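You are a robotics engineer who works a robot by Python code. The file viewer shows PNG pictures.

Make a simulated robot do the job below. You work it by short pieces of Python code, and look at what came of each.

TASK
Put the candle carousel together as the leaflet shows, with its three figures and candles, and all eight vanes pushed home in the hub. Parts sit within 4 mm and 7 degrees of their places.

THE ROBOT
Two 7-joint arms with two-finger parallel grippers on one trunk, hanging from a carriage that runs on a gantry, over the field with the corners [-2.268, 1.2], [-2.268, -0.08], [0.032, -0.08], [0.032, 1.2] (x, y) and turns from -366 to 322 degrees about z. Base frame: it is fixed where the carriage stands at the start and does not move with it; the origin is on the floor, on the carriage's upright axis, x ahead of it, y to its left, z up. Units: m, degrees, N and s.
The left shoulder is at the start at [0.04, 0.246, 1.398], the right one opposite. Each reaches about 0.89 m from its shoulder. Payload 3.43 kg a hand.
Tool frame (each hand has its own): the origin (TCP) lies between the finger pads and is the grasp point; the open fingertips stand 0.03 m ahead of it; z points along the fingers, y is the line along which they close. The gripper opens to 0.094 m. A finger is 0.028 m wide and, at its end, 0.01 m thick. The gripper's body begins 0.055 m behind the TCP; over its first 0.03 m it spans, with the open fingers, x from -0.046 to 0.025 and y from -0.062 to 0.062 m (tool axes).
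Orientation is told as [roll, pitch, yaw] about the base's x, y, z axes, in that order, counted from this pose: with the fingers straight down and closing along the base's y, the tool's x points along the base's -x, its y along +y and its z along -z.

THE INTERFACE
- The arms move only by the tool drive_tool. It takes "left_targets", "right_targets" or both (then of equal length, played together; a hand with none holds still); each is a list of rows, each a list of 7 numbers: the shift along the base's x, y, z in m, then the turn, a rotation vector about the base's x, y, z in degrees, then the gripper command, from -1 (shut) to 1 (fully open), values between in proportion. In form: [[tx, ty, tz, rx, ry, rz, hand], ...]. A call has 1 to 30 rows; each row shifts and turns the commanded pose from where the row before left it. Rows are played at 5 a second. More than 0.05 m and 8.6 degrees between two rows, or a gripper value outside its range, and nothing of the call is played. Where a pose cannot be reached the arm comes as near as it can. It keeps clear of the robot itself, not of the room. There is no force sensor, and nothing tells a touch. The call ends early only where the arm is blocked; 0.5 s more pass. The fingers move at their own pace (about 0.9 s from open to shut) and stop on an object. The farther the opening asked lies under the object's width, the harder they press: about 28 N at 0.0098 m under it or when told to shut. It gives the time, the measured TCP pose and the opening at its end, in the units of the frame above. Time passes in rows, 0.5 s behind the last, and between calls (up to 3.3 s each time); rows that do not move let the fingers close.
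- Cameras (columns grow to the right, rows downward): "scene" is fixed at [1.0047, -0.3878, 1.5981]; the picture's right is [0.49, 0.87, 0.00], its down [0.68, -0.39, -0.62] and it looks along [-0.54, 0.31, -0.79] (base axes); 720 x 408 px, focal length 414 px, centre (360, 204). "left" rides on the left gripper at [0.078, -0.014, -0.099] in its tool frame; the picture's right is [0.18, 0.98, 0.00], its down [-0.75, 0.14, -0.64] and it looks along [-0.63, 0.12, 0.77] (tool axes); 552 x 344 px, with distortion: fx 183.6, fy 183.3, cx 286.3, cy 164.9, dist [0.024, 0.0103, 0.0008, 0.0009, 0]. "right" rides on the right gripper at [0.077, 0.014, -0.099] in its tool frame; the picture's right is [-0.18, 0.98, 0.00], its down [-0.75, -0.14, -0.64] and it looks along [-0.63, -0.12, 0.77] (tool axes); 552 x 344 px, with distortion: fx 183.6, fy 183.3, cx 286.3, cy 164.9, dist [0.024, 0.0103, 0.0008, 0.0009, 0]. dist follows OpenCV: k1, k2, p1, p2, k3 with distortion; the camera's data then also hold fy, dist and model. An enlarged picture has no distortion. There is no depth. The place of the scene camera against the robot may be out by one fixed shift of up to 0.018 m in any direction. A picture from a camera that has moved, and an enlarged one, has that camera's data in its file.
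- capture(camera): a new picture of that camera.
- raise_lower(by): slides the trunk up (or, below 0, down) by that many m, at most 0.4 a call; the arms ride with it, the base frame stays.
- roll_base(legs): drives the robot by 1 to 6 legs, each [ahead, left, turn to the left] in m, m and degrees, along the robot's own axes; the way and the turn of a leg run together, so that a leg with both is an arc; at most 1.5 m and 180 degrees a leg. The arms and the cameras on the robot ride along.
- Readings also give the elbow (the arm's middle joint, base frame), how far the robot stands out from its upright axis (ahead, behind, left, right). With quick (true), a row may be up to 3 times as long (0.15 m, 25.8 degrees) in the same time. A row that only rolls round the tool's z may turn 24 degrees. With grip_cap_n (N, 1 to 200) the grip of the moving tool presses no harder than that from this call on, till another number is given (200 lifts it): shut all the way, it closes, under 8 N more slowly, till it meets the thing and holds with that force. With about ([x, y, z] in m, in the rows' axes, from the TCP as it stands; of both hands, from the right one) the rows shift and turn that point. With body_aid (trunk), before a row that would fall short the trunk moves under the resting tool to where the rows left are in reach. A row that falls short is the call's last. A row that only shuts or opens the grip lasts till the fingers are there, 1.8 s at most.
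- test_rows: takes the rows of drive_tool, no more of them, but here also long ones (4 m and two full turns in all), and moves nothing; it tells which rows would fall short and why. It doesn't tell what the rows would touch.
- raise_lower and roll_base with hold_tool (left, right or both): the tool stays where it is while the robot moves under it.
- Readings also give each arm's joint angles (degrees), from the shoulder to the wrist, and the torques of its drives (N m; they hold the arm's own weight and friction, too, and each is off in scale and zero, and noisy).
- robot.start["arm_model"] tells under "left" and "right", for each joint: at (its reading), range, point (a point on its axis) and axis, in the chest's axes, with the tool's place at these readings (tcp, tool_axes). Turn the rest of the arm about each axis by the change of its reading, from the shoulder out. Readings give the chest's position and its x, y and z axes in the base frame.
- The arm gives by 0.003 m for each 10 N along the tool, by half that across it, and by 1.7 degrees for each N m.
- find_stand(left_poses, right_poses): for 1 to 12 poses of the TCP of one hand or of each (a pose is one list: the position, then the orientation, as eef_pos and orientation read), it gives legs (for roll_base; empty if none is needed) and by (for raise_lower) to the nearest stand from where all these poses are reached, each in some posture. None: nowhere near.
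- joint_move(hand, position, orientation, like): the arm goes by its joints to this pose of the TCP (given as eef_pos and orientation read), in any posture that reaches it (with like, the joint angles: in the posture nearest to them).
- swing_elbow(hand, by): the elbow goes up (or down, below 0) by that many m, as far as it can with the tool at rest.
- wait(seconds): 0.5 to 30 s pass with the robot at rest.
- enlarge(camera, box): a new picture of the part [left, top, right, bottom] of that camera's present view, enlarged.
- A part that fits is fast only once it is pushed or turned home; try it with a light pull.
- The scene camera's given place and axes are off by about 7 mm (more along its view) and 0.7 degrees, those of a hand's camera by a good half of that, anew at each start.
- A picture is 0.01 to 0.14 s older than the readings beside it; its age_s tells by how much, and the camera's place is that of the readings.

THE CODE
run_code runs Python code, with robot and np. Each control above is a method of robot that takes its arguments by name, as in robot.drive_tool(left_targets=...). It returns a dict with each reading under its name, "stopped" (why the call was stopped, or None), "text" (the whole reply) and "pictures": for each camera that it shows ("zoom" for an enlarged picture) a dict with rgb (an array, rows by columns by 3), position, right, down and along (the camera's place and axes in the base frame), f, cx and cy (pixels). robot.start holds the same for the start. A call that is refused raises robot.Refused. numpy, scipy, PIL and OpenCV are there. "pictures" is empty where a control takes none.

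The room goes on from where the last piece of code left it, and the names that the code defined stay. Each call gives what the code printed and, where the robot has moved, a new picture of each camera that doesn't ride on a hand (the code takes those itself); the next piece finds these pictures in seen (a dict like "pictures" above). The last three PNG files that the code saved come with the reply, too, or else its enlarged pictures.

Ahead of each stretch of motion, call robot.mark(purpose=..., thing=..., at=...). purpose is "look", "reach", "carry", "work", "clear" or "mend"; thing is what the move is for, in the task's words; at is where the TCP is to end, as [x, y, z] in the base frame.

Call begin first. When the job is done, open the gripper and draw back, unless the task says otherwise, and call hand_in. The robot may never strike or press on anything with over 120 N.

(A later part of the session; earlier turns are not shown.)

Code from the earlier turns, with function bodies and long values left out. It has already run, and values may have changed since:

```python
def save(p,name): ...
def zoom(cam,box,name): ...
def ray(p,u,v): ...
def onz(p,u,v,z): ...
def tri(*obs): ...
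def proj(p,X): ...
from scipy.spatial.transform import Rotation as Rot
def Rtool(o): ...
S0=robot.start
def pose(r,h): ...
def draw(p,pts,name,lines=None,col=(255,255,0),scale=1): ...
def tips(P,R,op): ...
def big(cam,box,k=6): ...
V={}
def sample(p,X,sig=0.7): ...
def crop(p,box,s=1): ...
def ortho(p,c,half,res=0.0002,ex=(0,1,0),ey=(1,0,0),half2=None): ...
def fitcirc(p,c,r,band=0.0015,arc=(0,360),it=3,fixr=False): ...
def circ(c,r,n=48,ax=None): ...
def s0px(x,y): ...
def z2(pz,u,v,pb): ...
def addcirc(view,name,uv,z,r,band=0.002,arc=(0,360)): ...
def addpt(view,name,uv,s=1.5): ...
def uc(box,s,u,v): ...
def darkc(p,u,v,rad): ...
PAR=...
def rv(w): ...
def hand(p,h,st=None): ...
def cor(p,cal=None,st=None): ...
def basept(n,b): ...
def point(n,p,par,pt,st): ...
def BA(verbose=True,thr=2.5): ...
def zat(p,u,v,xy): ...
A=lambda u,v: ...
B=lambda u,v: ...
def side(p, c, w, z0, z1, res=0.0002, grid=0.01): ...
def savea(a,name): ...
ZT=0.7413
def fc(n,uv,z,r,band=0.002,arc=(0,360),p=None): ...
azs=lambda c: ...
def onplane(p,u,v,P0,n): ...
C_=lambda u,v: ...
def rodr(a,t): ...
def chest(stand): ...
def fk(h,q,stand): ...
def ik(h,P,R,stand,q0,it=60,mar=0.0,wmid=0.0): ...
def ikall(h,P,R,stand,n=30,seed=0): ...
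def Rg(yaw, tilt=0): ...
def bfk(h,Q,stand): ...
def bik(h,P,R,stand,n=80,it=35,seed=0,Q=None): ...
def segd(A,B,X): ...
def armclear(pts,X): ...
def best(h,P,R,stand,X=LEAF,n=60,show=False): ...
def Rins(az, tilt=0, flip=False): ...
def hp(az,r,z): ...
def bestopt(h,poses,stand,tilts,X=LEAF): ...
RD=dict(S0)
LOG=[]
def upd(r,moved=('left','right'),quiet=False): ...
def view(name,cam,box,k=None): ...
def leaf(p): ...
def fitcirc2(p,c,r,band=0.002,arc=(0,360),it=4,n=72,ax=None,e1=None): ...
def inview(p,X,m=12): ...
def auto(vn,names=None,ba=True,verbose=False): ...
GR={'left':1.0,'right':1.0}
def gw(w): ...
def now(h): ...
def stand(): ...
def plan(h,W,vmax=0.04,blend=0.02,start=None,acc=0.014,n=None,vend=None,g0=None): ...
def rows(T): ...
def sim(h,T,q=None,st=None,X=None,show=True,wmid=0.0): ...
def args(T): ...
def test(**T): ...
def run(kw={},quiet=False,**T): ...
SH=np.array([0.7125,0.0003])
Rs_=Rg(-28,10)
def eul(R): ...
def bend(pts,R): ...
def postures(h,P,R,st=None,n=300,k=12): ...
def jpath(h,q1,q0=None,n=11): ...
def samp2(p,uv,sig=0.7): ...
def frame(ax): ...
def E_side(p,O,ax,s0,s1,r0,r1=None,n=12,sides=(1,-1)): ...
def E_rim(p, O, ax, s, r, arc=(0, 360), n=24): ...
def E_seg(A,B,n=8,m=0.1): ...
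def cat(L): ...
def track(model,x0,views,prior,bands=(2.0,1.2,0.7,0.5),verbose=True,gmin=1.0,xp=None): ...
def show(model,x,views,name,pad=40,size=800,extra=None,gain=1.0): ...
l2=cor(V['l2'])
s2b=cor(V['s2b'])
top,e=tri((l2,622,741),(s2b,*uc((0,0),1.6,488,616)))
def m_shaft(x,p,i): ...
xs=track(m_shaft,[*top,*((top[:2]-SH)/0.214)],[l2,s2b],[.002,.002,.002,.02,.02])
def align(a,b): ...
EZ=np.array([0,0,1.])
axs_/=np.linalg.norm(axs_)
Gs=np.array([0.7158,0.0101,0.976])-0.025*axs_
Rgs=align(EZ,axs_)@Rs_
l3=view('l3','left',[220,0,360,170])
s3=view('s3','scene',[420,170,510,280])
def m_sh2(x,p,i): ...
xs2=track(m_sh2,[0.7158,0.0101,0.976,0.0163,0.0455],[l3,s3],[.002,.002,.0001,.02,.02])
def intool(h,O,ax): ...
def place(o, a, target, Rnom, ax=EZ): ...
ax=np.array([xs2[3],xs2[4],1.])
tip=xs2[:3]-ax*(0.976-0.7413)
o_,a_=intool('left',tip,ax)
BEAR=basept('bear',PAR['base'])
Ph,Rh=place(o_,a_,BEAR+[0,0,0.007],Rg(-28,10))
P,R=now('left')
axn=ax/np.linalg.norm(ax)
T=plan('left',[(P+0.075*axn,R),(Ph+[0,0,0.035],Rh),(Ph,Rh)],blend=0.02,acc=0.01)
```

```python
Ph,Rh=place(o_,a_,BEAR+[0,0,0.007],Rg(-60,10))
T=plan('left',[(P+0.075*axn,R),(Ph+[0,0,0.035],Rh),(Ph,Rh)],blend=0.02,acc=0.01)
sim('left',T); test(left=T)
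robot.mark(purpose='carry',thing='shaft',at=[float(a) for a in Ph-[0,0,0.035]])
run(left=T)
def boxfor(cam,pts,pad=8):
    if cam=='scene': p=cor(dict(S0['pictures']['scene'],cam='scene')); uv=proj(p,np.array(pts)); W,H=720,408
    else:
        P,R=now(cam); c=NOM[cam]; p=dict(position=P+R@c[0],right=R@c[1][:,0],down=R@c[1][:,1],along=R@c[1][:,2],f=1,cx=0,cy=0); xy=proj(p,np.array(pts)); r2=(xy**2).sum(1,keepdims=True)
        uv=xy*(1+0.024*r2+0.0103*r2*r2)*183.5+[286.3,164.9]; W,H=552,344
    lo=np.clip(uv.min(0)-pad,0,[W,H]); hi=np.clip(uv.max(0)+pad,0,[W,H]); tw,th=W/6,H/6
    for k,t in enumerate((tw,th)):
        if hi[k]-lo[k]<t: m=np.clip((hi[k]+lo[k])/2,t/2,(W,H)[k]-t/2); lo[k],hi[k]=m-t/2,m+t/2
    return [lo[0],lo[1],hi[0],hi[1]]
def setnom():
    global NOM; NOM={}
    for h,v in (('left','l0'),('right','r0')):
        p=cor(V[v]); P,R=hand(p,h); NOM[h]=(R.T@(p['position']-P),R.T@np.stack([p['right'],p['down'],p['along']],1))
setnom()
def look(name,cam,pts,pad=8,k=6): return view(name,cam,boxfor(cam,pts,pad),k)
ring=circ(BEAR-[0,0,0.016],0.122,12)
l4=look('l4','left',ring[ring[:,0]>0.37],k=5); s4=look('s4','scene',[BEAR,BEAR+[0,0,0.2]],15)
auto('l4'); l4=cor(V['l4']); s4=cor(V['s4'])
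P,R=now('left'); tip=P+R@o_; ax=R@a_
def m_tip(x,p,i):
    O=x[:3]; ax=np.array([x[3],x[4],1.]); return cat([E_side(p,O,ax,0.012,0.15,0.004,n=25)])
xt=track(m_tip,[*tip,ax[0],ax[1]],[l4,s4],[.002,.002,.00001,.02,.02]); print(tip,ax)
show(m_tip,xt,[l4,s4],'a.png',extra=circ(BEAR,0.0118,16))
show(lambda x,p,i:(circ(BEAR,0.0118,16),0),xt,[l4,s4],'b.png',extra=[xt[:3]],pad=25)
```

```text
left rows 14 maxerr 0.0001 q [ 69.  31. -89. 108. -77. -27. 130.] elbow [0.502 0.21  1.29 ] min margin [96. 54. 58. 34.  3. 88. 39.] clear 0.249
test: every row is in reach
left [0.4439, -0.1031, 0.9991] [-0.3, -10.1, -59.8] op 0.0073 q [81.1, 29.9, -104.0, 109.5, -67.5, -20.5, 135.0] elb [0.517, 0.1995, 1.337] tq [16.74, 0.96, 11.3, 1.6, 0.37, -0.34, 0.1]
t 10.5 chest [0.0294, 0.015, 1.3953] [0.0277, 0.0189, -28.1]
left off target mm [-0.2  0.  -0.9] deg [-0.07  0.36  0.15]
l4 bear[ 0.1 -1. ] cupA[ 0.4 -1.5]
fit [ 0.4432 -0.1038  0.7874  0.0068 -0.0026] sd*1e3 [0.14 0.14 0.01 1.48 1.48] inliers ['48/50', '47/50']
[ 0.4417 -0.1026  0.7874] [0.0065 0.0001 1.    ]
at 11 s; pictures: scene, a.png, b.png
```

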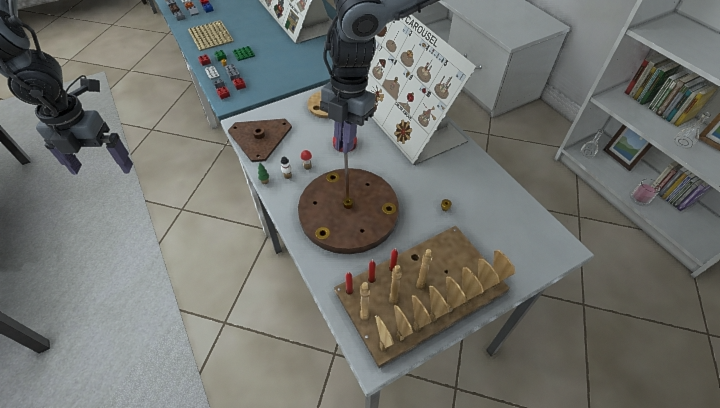

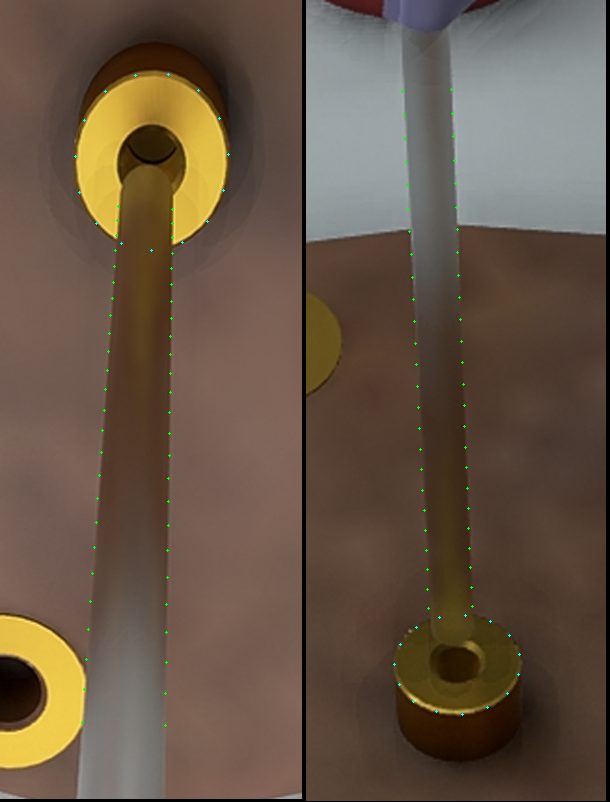

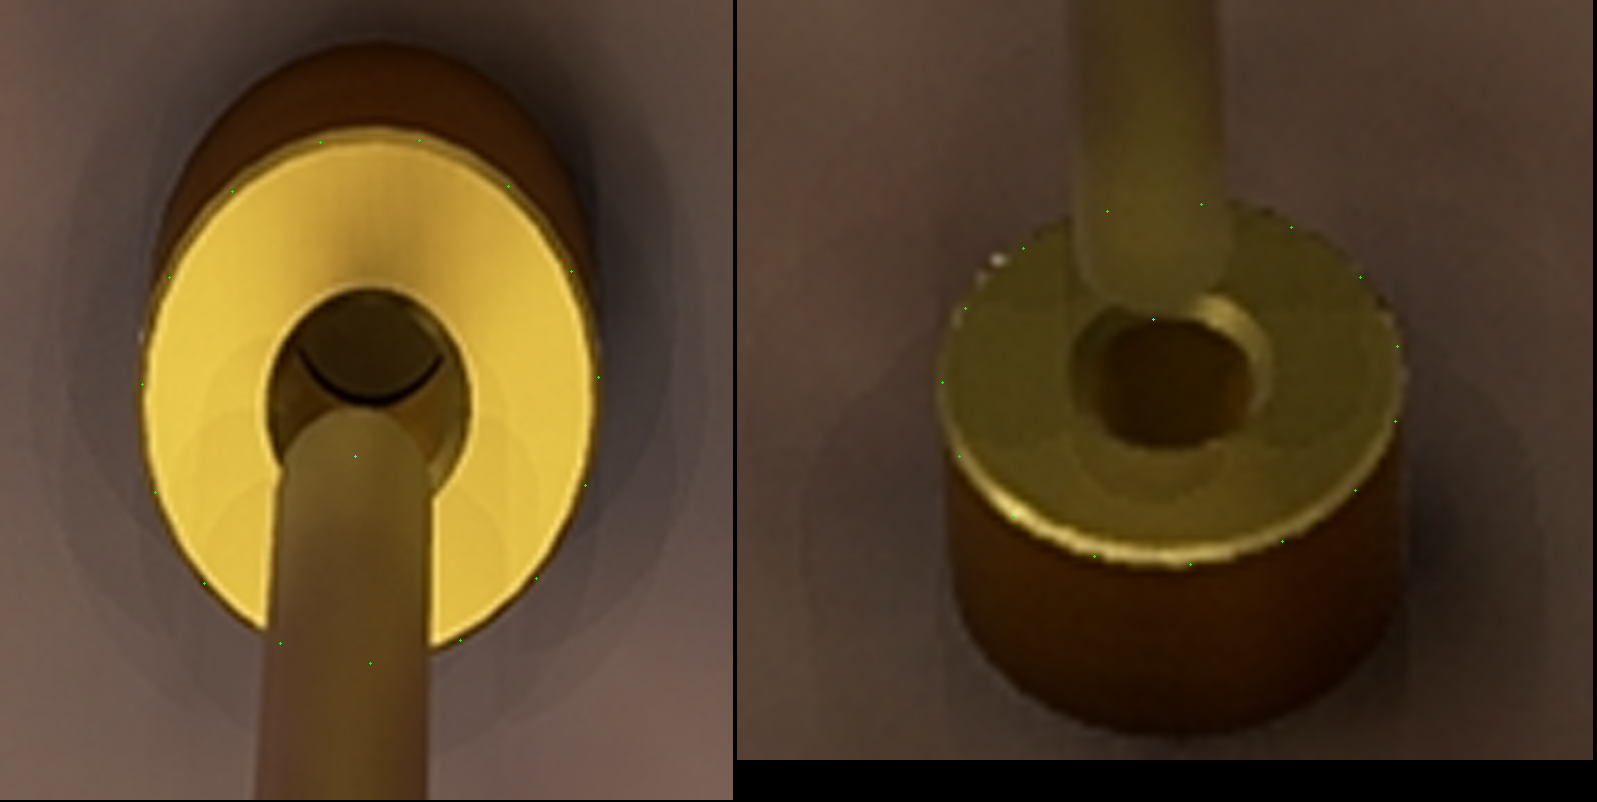

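```python
def rel(h,W,about=None,g=None,**kw):
    # W: list of (shift, rotvec deg, grip), all counted from the present pose; turns are about the point 'about'
    P,R=now(h); c=P if about is None else np.array(about); L=[]
    for w in W:
        w=list(w)+[None]*(3-len(w)); Q=rv(np.radians(w[1] if w[1] is not None else [0,0,0])); L.append((c+Q@(P-c)+np.array(w[0]),Q@R,w[2]))
    return plan(h,L,**kw)
tip=np.array([xt[0],xt[1],0.793]); d=BEAR-tip
T=rel('left',[([d[0],d[1],-0.0075],[-0.1,-0.25,0])],about=tip,acc=0.005); print(np.round(rows(T),4))
run(left=T)
l5=look('l5','left',[BEAR,BEAR+[0,0,0.12],basept('cupA',PAR['base'])],15); s5=look('s5','scene',[BEAR,BEAR+[0,0,0.2]],15)
auto('l5',['bear','cupA']); l5=cor(V['l5']); s5=cor(V['s5'])
xt=track(m_tip,[BEAR[0],BEAR[1],0.7855,0,0],[l5,s5],[.002,.002,.00001,.02,.02]); print(basept('bear',PAR['base']))
show(lambda x,p,i:(circ(BEAR,0.0118,16),0),xt,[l5,s5],'b.png',extra=[xt[:3]],pad=25)
```

```text
[[-0.0002  0.0003 -0.0018 -0.0241 -0.0603  0.     -1.    ]
 [-0.0004  0.0007 -0.0041 -0.0552 -0.1379  0.     -1.    ]
 [-0.0002  0.0002 -0.0016 -0.0207 -0.0517 -0.     -1.    ]]
left [0.4445, -0.1031, 0.9924] [-0.2, -10.1, -59.8] op 0.0073 q [80.4, 29.9, -104.3, 108.9, -66.9, -21.1, 134.4] elb [0.5159, 0.1936, 1.3355] tq [16.74, 0.38, 10.49, 1.57, 0.45, -0.24, 0.15]
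t 11.4 chest [0.0295, 0.015, 1.3953] [0.0277, 0.0189, -28.1]
left off target mm [ 1.4 -1.6  1.3] deg [0.09 0.15 0.02]
l5 bear[0.5 0.6] cupA[0.4 0.5]
fit [ 0.4442 -0.1036  0.7855  0.005  -0.0018] sd*1e3 [0.13 0.14 0.01 1.39 1.46] inliers ['46/50', '47/50']
[ 0.4433 -0.103   0.782 ]
at 11 s; pictures: scene, b.png
```

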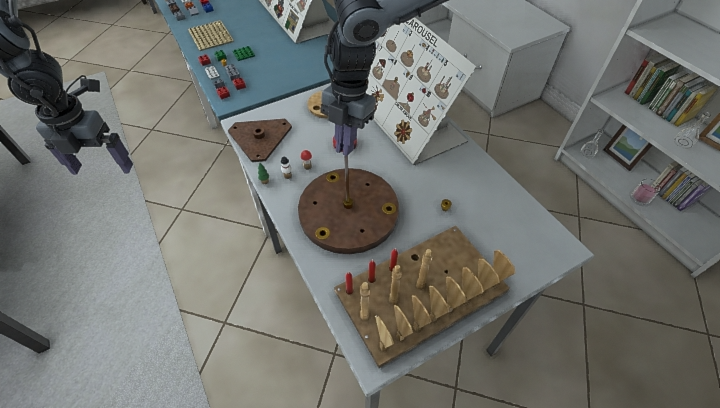

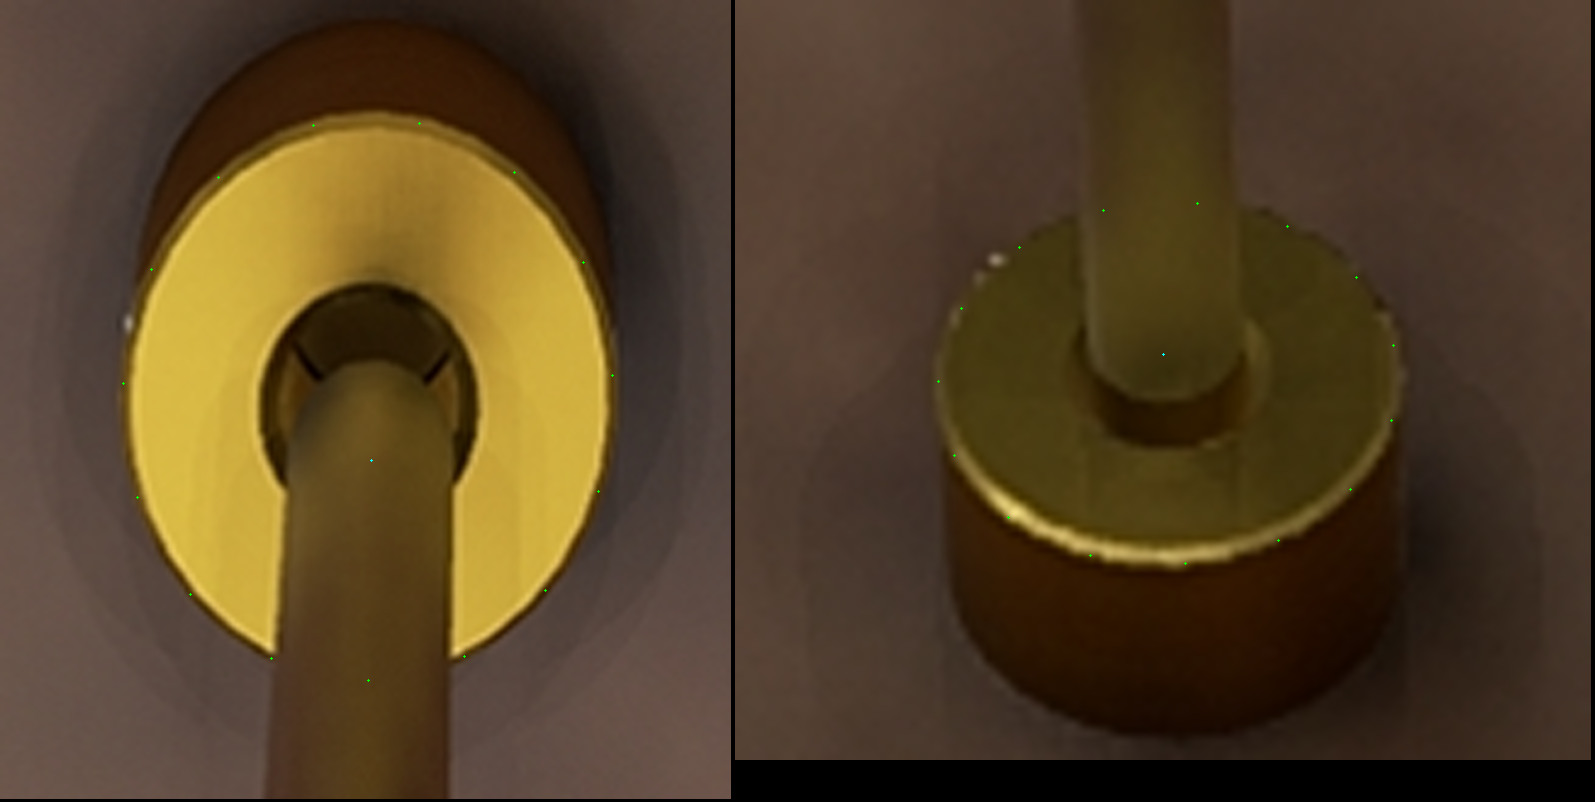

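```python
T=rel('left',[([-0.0006,0.0006,-0.003],None),([-0.0008,0.0007,-0.0355],None)],acc=0.004,vmax=0.008,blend=0); print(np.round(rows(T),4)[:,:3])
run(left=T)
l6=look('l6','left',[BEAR,BEAR+[0,0,0.1],basept('cupA',PAR['base'])],15); s6=look('s6','scene',[BEAR,BEAR+[0,0,0.2]],15)
auto('l6',['bear','cupA']); l6=cor(V['l6']); s6=cor(V['s6'])
m_in=lambda x,p,i: E_side(p,x[:3],np.array([x[3],x[4],1.]),0.005,0.125,0.004,n=25)
xt=track(m_in,[*BEAR,0,0],[l6,s6],[.002,.002,.00001,.02,.02]); print(basept('bear',PAR['base']),now('left')[0])
show(m_in,xt,[l6,s6],'b.png',extra=np.vstack([circ(BEAR,0.0118,16),now('left')[0]]),pad=25)
```

```text
[[-0.0005  0.0005 -0.0023]
 [-0.0002  0.0002 -0.0057]
 [-0.      0.     -0.0067]
 [-0.      0.     -0.0067]
 [-0.      0.     -0.0067]
 [-0.      0.     -0.0054]
 [-0.      0.     -0.002 ]]
left [0.4449, -0.101, 0.9563] [-0.2, -10.4, -59.6] op 0.0073 q [76.7, 29.3, -106.8, 105.2, -61.8, -24.0, 130.3] elb [0.5101, 0.1941, 1.3187] tq [16.38, 1.82, 9.66, 1.79, -0.19, -0.52, 0.09]
t 13.8 chest [0.0286, 0.0145, 1.3971] [0.0277, 0.0189, -28.1]
left off target mm [ 1.5  1.8 -0.5] deg [-0.24 -0.17  0.18]
l6 bear[ 0.7 -0.7] cupA[ 1.  -1.5]
fit [ 0.4438 -0.1029  0.7818  0.0023  0.0046] sd*1e3 [0.13 0.13 0.01 1.58 1.66] inliers ['49/50', '46/50']
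[ 0.4433 -0.103   0.7822] [ 0.4447 -0.1008  0.9554]
at 14 s; pictures: scene, b.png
```

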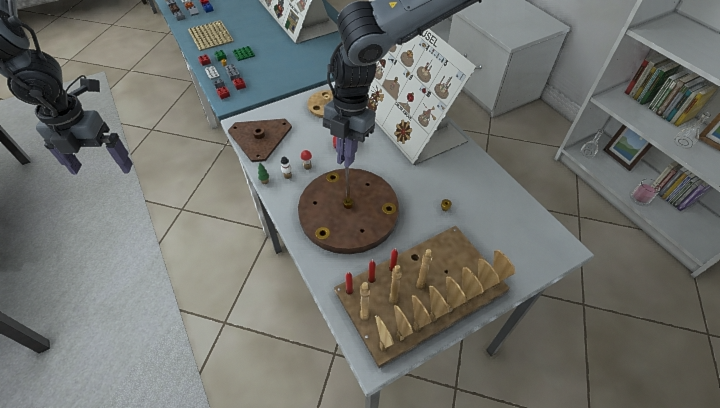

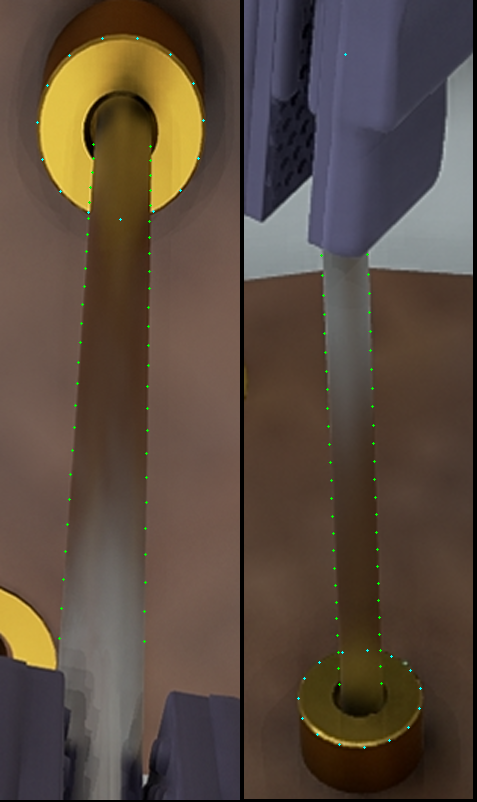

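```python
def force(h,ref,cur=None):
    # rough change of the force on the tool between two readings, from the drive torques
    cur=cur or LOG[-1]; q=cur[h+'_joint angles']; p,r,pts,axs=fk(h,q,stand()); J=np.cross(axs,p-pts)
    dt=np.array(cur[h+'_joint torques'])-np.array(ref[h+'_joint torques']); w=np.array([1,1,1.5,1.5,3,3,0.01])
    return -np.linalg.lstsq(J*w[:,None],dt*w,rcond=None)[0]
ref=LOG[-1]
T=rel('left',[([-0.0003,-0.0005,-0.004],None)],acc=0.003); run(left=T); print(force('left',ref))
```

```text
left [0.4445, -0.103, 0.9567] [-0.1, -10.2, -59.6] op 0.0073 q [76.6, 29.0, -106.8, 105.0, -62.1, -24.0, 130.4] elb [0.5098, 0.1908, 1.3169] tq [15.03, 0.99, 7.74, 0.42, -0.22, -0.44, 0.13]
t 14.5 chest [0.029, 0.0145, 1.3973] [0.0277, 0.0189, -28.1]
left off target mm [ 0.1 -1.7  5.3] deg [ 0.15 -0.02  0.02]
[-1.0292  1.4582  7.2879]
at 15 s; pictures: scene
```

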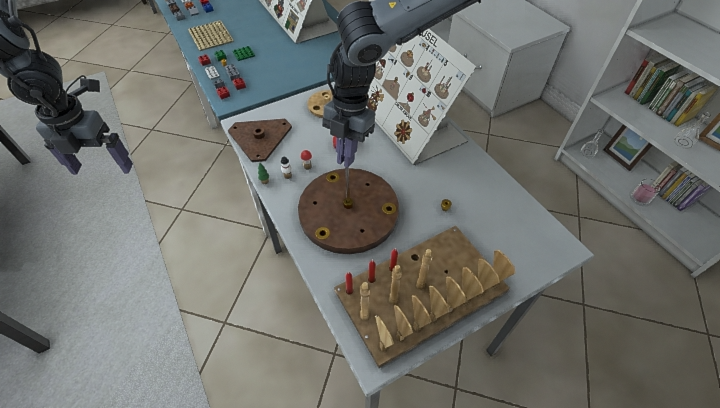

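```python
s=cor(V['s0'])
H3=[fitcirc2(s,(x,y,0.755),0.0116)[0] for x,y in [(0.0533,-0.0025),(0.0767,0.0644),(0.0071,0.0511)]]; print(H3,np.mean(H3,0))
print(fitcirc2(s,(0.0485,0.0361,0.78),0.011),fitcirc2(s,(0.0485,0.0361,0.78),0.0052,0.001))
for t in (50,-60):
  for h in (10,40,70):
    yaw=h if t>0 else h+180
    print('tilt',t,'heading',h)
    for P,dy in [((0.047,0.037,0.78),0),((0.443,-0.103,1.04),14),((0.443,-0.103,0.82),14)]:
        R=Rg(yaw+dy,t); P=np.array(P)-0.02*R[:,2]; Q,pts,mar=bik('right',P,R,stand(),200); ok=(Q[:,2]<-20)&(abs(Q[:,5])<90)
        if ok.any(): i=np.where(ok)[0][mar[ok].min(1).argmax()]; print('  ',Q[i].round(0),pts[i,3].round(2),'mar %.0f bend %.0f'%(mar[i].min(),bend(pts[i],R)))
        elif len(Q): i=mar.min(1).argmax(); print('   other',Q[i].round(0),pts[i,3].round(2),'mar %.0f bend %.0f'%(mar[i].min(),bend(pts[i],R)))
        else: print('   none')
```

```text
[array([ 0.0531, -0.0028,  0.755 ]), array([0.0765, 0.0641, 0.755 ]), array([0.0069, 0.0509, 0.755 ])] [0.0455 0.0374 0.755 ]
(array([0.0484, 0.0358, 0.78  ]), np.float64(0.010848209615095899), 0.6388888888888888) (array([0.0482, 0.0359, 0.78  ]), np.float64(0.0049612286358851785), 0.5555555555555556)
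tilt 50 heading 10
   [-34.  22. -77.  87.  46.   2.   1.] [-0.25 -0.22  1.12] mar 32 bend 47
   [  3.   5. -32. 116. -40. -60.  28.] [-0.02 -0.26  1.06] mar 28 bend 62
   [ 33.  21. -91.  83.   4. -25.  47.] [ 0.06 -0.39  1.12] mar 44 bend 19
tilt 50 heading 40
   [ -9.  35. -99.  96.  32. -10.   2.] [-0.18 -0.35  1.11] mar 48 bend 32
   [ 50.  30. -71. 107. -45. -15.  58.] [ 0.09 -0.46  1.2 ] mar 37 bend 45
   [ 43.  20. -91.  73. -20.   1.  38.] [ 0.1  -0.4   1.15] mar 43 bend 21
tilt 50 heading 70
   [-20.  35. -62. 100. -22. -14. -18.] [-0.21 -0.33  1.12] mar 44 bend 23
   [  77.   23. -101.   90.  -38.   24.   49.] [ 0.18 -0.46  1.32] mar 46 bend 48
   [  58.    6. -113.   51.  -26.   35.   32.] [ 0.19 -0.36  1.21] mar 29 bend 48
tilt -60 heading 10
   [ -17.   19. -107.   72.   69.    1. -159.] [-0.18 -0.24  1.08] mar 13 bend 69
   [  16.   26.  -56.  117.  -15.  -42. -144.] [-0.02 -0.38  1.1 ] mar 27 bend 38
   [  37.   20. -105.   79.   21.  -16. -129.] [ 0.07 -0.39  1.13] mar 42 bend 23
tilt -60 heading 40
   [-48.  18. -33.  91. -21.   9. 147.] [-0.29 -0.2   1.16] mar 18 bend 25
   [  38.   31.  -62.  106.  -41.  -10. -134.] [ 0.05 -0.45  1.16] mar 38 bend 41
   [  46.   20. -105.   69.   -2.   14. -134.] [ 0.11 -0.41  1.16] mar 38 bend 20
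tilt -60 heading 70
   [-36.  19. -28.  90. -51. -11. 143.] [-0.25 -0.22  1.12] mar 29 bend 50
   [  76.   24. -106.   88.  -26.   32. -130.] [ 0.17 -0.47  1.31] mar 41 bend 46
   [  55.    4. -117.   42.  -15.   49. -144.] [ 0.19 -0.35  1.19] mar 27 bend 57
at 15 s; pictures: none, as the robot has not moved
```

```python
P,R=now('left'); Lpark=np.array([0.485,0.055,1.04]); RL=Rg(-100,25)
T=[(P,R,-1.0),(P+[0,0,0.003],R,gw(0.035))]
T+=plan('left',[(P-0.045*R[:,2]+0.03*R[:,0],R,gw(0.06)),(Lpark,RL,gw(0.06))],start=T[-1][:2],g0=T[-1][2])[1:]
sim('left',T); test(left=T)
robot.mark(purpose='clear',thing='shaft',at=[float(a) for a in Lpark])
run(left=T)
l7=look('l7','left',np.vstack([ring,BEAR+[0,0,0.21]]),k=5); s7=look('s7','scene',[BEAR,BEAR+[0,0,0.21]],15)
auto('l7'); l7=cor(V['l7']); s7=cor(V['s7']); save(l7,'a.png')
def m_top(x,p,i):
    O=x[:3]; ax=np.array([x[3],x[4],1.]); return cat([E_side(p,O,ax,-0.19,-0.005,0.004,n=25),E_rim(p,O,ax,0,0.003,(110,250),8)])
save(crop(s7,[0,0,720,s7['rgb'].shape[0]],1.5),'b.png')
```

```text
left rows 11 maxerr 0.0001 q [  84.   72. -107.  124.  -49.   -3.   64.] elbow [0.443 0.428 1.375] min margin [86. 52. 40. 19. 19. 91. 37.] clear 0.216
test: every row is in reach
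left [0.4842, 0.0561, 1.0347] [0.5, -25.0, -100.3] op 0.06 q [83.2, 72.5, -107.0, 123.8, -48.1, -4.3, 63.3] elb [0.4438, 0.4301, 1.372] tq [10.87, 2.18, 10.45, 1.53, 0.85, 0.1, 0.18]
t 17.2 chest [0.0293, 0.0151, 1.3974] [0.0277, 0.0189, -28.1]
left off target mm [-0.8  1.1 -5.3] deg [-0.08 -0.45 -0.09]
l7 bear[-0.  -0.2] cupA[-0.  -0.8] cupB[0.1 0.1] cupC[-0.3  0. ] hB[0.2 1.2] hC[-0.   0.8]
at 17 s; pictures: scene, a.png, b.png
```

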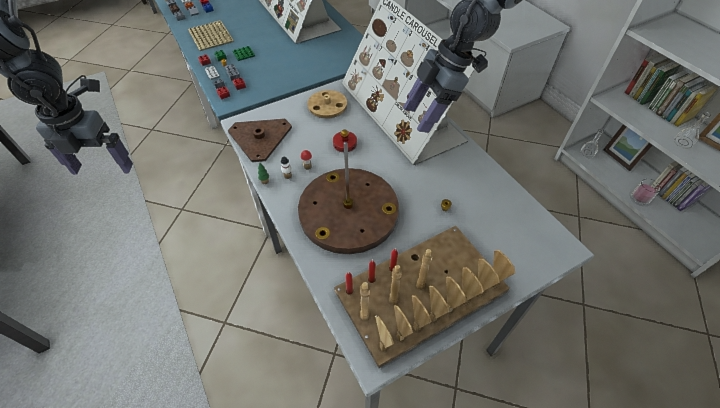

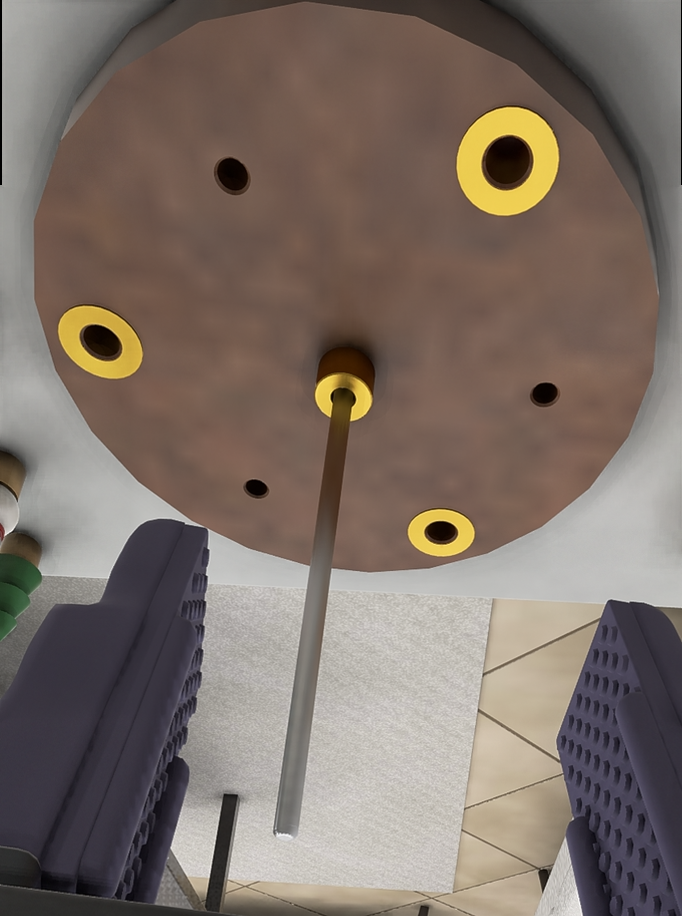

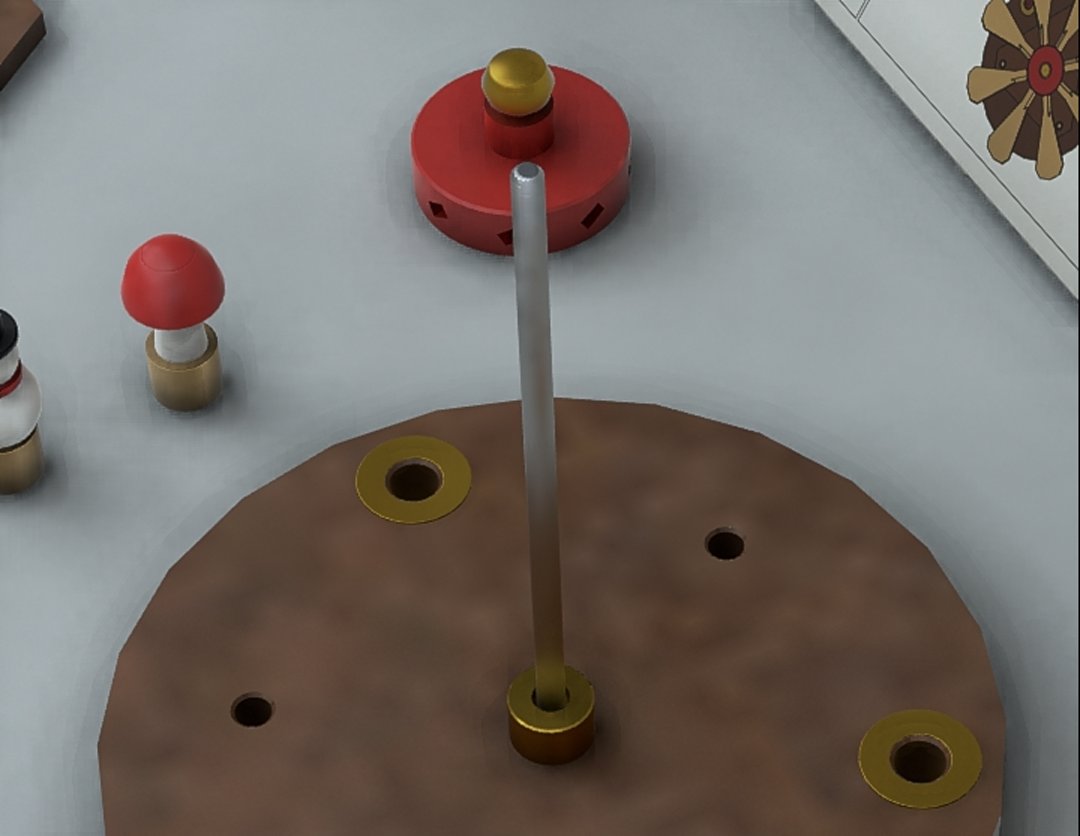

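```python
top,e=tri((l7,285.5,833),(s7,*uc((0,0),1.5,527,171))); print(top,e); BEAR=basept('bear',PAR['base'])
xs=track(m_top,[*top,*((top[:2]-BEAR[:2])/0.2)],[l7,s7],[.002,.002,.0003,.02,.02]); print(BEAR)
CMD={h:now(h) for h in ('left','right')}
_plan=plan
def plan(h,W,start=None,**kw): return _plan(h,W,start=start or CMD[h],**kw)
def rel(h,W,about=None,**kw):
    P,R=CMD[h]; c=P if about is None else np.array(about)+P-now(h)[0]; L=[]
    for w in W:
        w=list(w)+[None]*(3-len(w)); Q=rv(np.radians(w[1] if w[1] is not None else [0,0,0])); L.append((c+Q@(P-c)+np.array(w[0]),Q@R,w[2]))
    return plan(h,L,**kw)
def run(kw={},quiet=False,free=False,**T):
    Rw,n=args(T); m=int(np.ceil(n/30)); cuts=[round(n*i/m) for i in range(m+1)]; okay=True
    for a,b in zip(cuts,cuts[1:]):
        r=robot.drive_tool(**{h+'_targets':x[a:b] for h,x in Rw.items()},**kw)
        for h in Rw: GR[h]=Rw[h][b-1][6]
        upd(r,tuple(Rw),quiet or b<n)
        if r['stopped'] or 'short' in r['text']:
            print(r['text']); okay=False; break
    for h,t in T.items():
        P,R=pose(RD,h); w=Rot.from_matrix(R@t[-1][1].T).as_rotvec(); print(h,'off target mm',((P-t[-1][0])*1e3).round(1),'deg',np.degrees(w).round(2))
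        k=1.0 if not okay else (0.3 if free else 0.0); CMD[h]=(t[-1][0]+k*(P-t[-1][0]),rv(k*w)@t[-1][1])
    assert okay
    return r
def gripto(T,g,hold=0): return T+[(T[-1][0],T[-1][1],T[-1][2])]*hold+[(T[-1][0],T[-1][1],g)]
TT=np.array([0.0484,0.0358]); Rt=Rg(40,50)
Gt=np.array([*TT,0.772])-Rt@np.array([0.005,0,0.024])
print('low corner',Gt+Rt@[0.014,0,0.03],'cam',Gt+Rt@[0.078,0.014,-0.099])
pret=Gt-0.055*Rt[:,2]+[0,0,0.035]
T=plan('right',[(pret-0.06*Rt[:,2]+[0,0,0.04],Rt,gw(0.06)),(pret,Rt,gw(0.06))],blend=0.04)
o=sim('right',T); test(right=T)
for t,a in list(zip(T,o))[::2]: print(t[0].round(3),(t[0]+t[1]@[0.078,0.014,-0.099]).round(3),a[0].round(0),a[2][3].round(2))
```

```text
[ 0.443  -0.1023  0.9793] [0.4259 0.4259]
fit [ 0.4431 -0.1026  0.9784 -0.0009  0.0005] sd*1e3 [0.05 0.06 0.09 0.46 0.59] inliers ['55/58', '51/58']
[ 0.4433 -0.1028  0.7821]
low corner [0.0475 0.035  0.7612] cam [-0.0687 -0.0442  0.7951]
right rows 20 maxerr 0.0001 q [ -12.   46. -101.  112.   36.  -12.   -5.] elbow [-0.207 -0.389  1.146] min margin [52. 62. 44.  2.  1. 80. 57.] clear 0.265
test: every row is in reach
[ 0.245 -0.561  0.991] [ 0.183 -0.512  1.09 ] [ 54.  60. -64.  89. -84. -17. 114.] [-0.04 -0.54  1.29]
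[ 0.23  -0.532  0.988] [ 0.16  -0.488  1.084] [ 50.  64. -64.  99. -79. -17. 115.] [-0.06 -0.55  1.3 ]
[ 0.195 -0.465  0.981] [ 0.109 -0.433  1.069] [ 42.  73. -64. 117. -67. -20. 113.] [-0.12 -0.54  1.31]
[ 0.16  -0.396  0.975] [ 0.06  -0.378  1.052] [ 33.  80. -68. 130. -50. -26. 104.] [-0.16 -0.54  1.33]
[ 0.124 -0.327  0.968] [ 0.014 -0.325  1.033] [ 23.  84. -75. 139. -27. -33.  85.] [-0.18 -0.53  1.34]
[ 0.088 -0.259  0.962] [-0.027 -0.273  1.013] [ 11.  84. -85. 142.   2. -35.  54.] [-0.19 -0.52  1.33]
[ 0.052 -0.19   0.955] [-0.065 -0.222  0.992] [ -0.  77. -93. 141.  26. -30.  24.] [-0.21 -0.5   1.29]
[ 0.016 -0.121  0.949] [-0.099 -0.17   0.971] [ -9.  69. -99. 137.  37. -21.   3.] [-0.22 -0.48  1.25]
[-0.019 -0.052  0.941] [-0.127 -0.117  0.949] [ -14.   60. -103.  130.   40.  -13.  -10.] [-0.23 -0.44  1.21]
[-0.007 -0.011  0.888] [-0.113 -0.081  0.891] [ -13.   50. -102.  118.   37.  -12.   -8.] [-0.22 -0.4   1.16]
[ 0.005 -0.001  0.862] [-0.101 -0.071  0.865] [ -12.   46. -101.  112.   36.  -12.   -5.] [-0.21 -0.39  1.15]
at 17 s; pictures: scene
```

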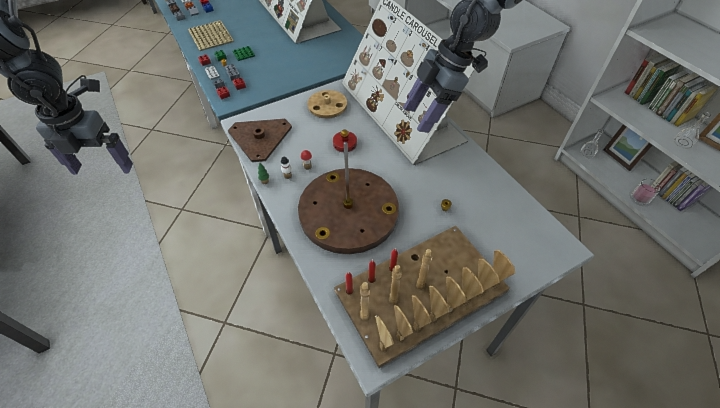

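```python
s8=view('s8','scene',[150,0,400,180],4); save(s8,'a.png'); print(s8['rgb'].shape)
savea(ortho(s8,(-0.15,0.0,ZT),0.35,0.0005,half2=0.3),'b.png')
```

```text
(719, 999, 3)
at 17 s; pictures: a.png, b.png
```

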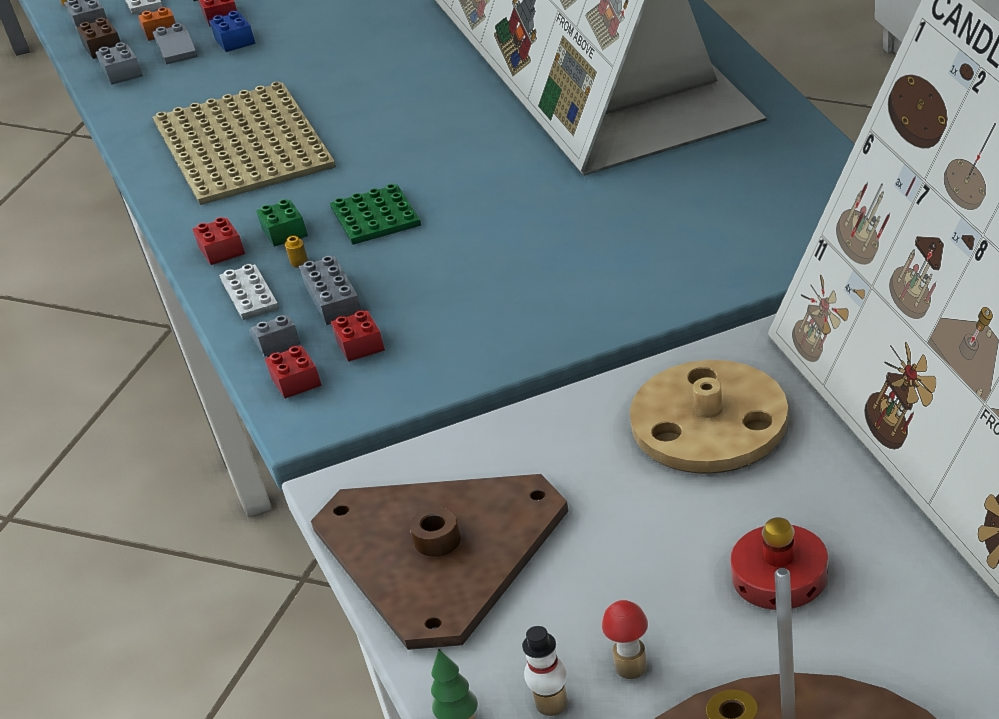

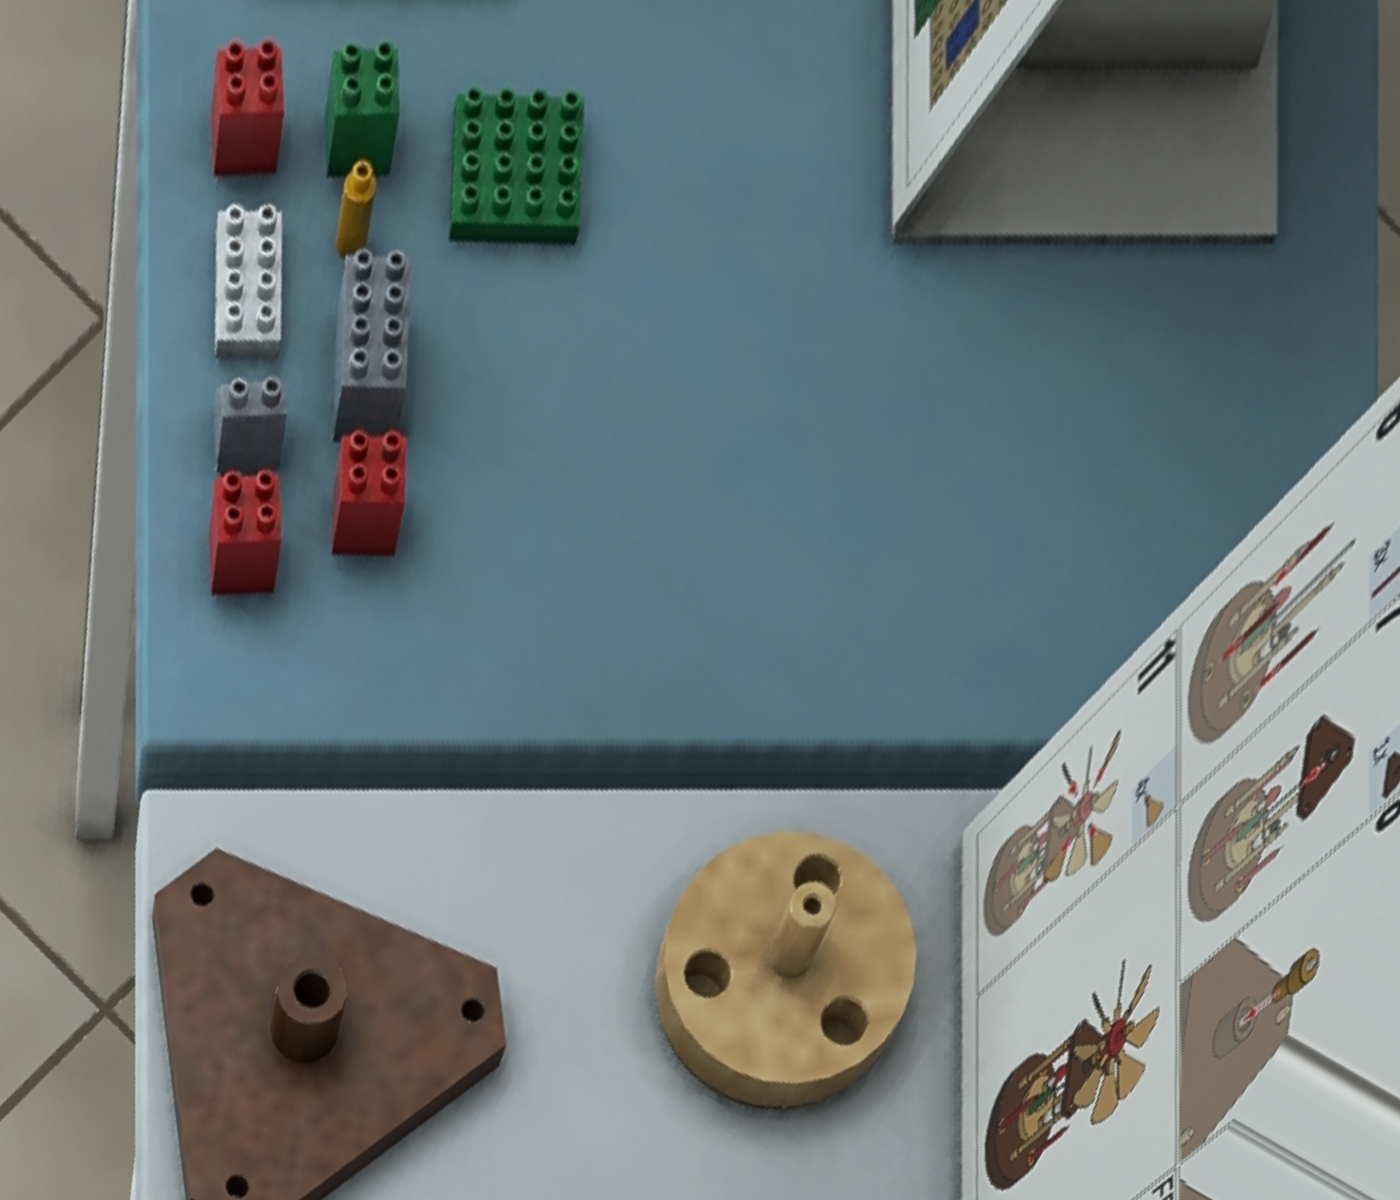

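```python
def mid(Ra,Rb,f): return rv(f*Rot.from_matrix(Rb@Ra.T).as_rotvec())@Ra
T=plan('right',[((0.09,-0.27,0.92),mid(CMD['right'][1],Rt,0.5),gw(0.08)),(pret-0.05*Rt[:,2]+[0,0,0.015],Rt,gw(0.06)),(pret,Rt,gw(0.06))],blend=0.04)
sim('right',T); test(right=T)
robot.mark(purpose='reach',thing='turntable',at=[float(a) for a in Gt])
run(right=T,free=True)
r1=view('r1','right',[150,0,430,150],5); s9=look('s9','scene',[(*TT,0.74),pret+[0,0,0.07]],25)
draw(r1,[(*TT,0.78)],'a.png',[circ((*TT,0.78),0.011),circ((*TT,0.755),0.061),circ((*TT,ZT),0.061)]+tips(*now('right'),0.06))
draw(s9,[(*TT,0.78)],'b.png',tips(*now('right'),0.06),scale=2)
```

```text
right rows 20 maxerr 0.0001 q [ -12.   46. -101.  112.   36.  -12.   -5.] elbow [-0.207 -0.389  1.146] min margin [53. 67. 44.  8.  1. 78. 57.] clear 0.265
test: every row is in reach
right [0.0066, -0.0003, 0.8632] [-0.1, -50.1, 40.0] op 0.0599 q [-7.5, 45.0, -106.0, 112.1, 38.7, -12.8, -3.3] elb [-0.1912, -0.3934, 1.1413] tq [-4.93, 1.33, -4.09, 6.3, -0.11, 1.0, -0.33]
t 21.7 chest [0.029, 0.0156, 1.3978] [0.0277, 0.0189, -28.1]
right off target mm [2.1 0.7 1.6] deg [ 0.02 -0.12 -0.08]
at 22 s; pictures: scene, a.png, b.png
```

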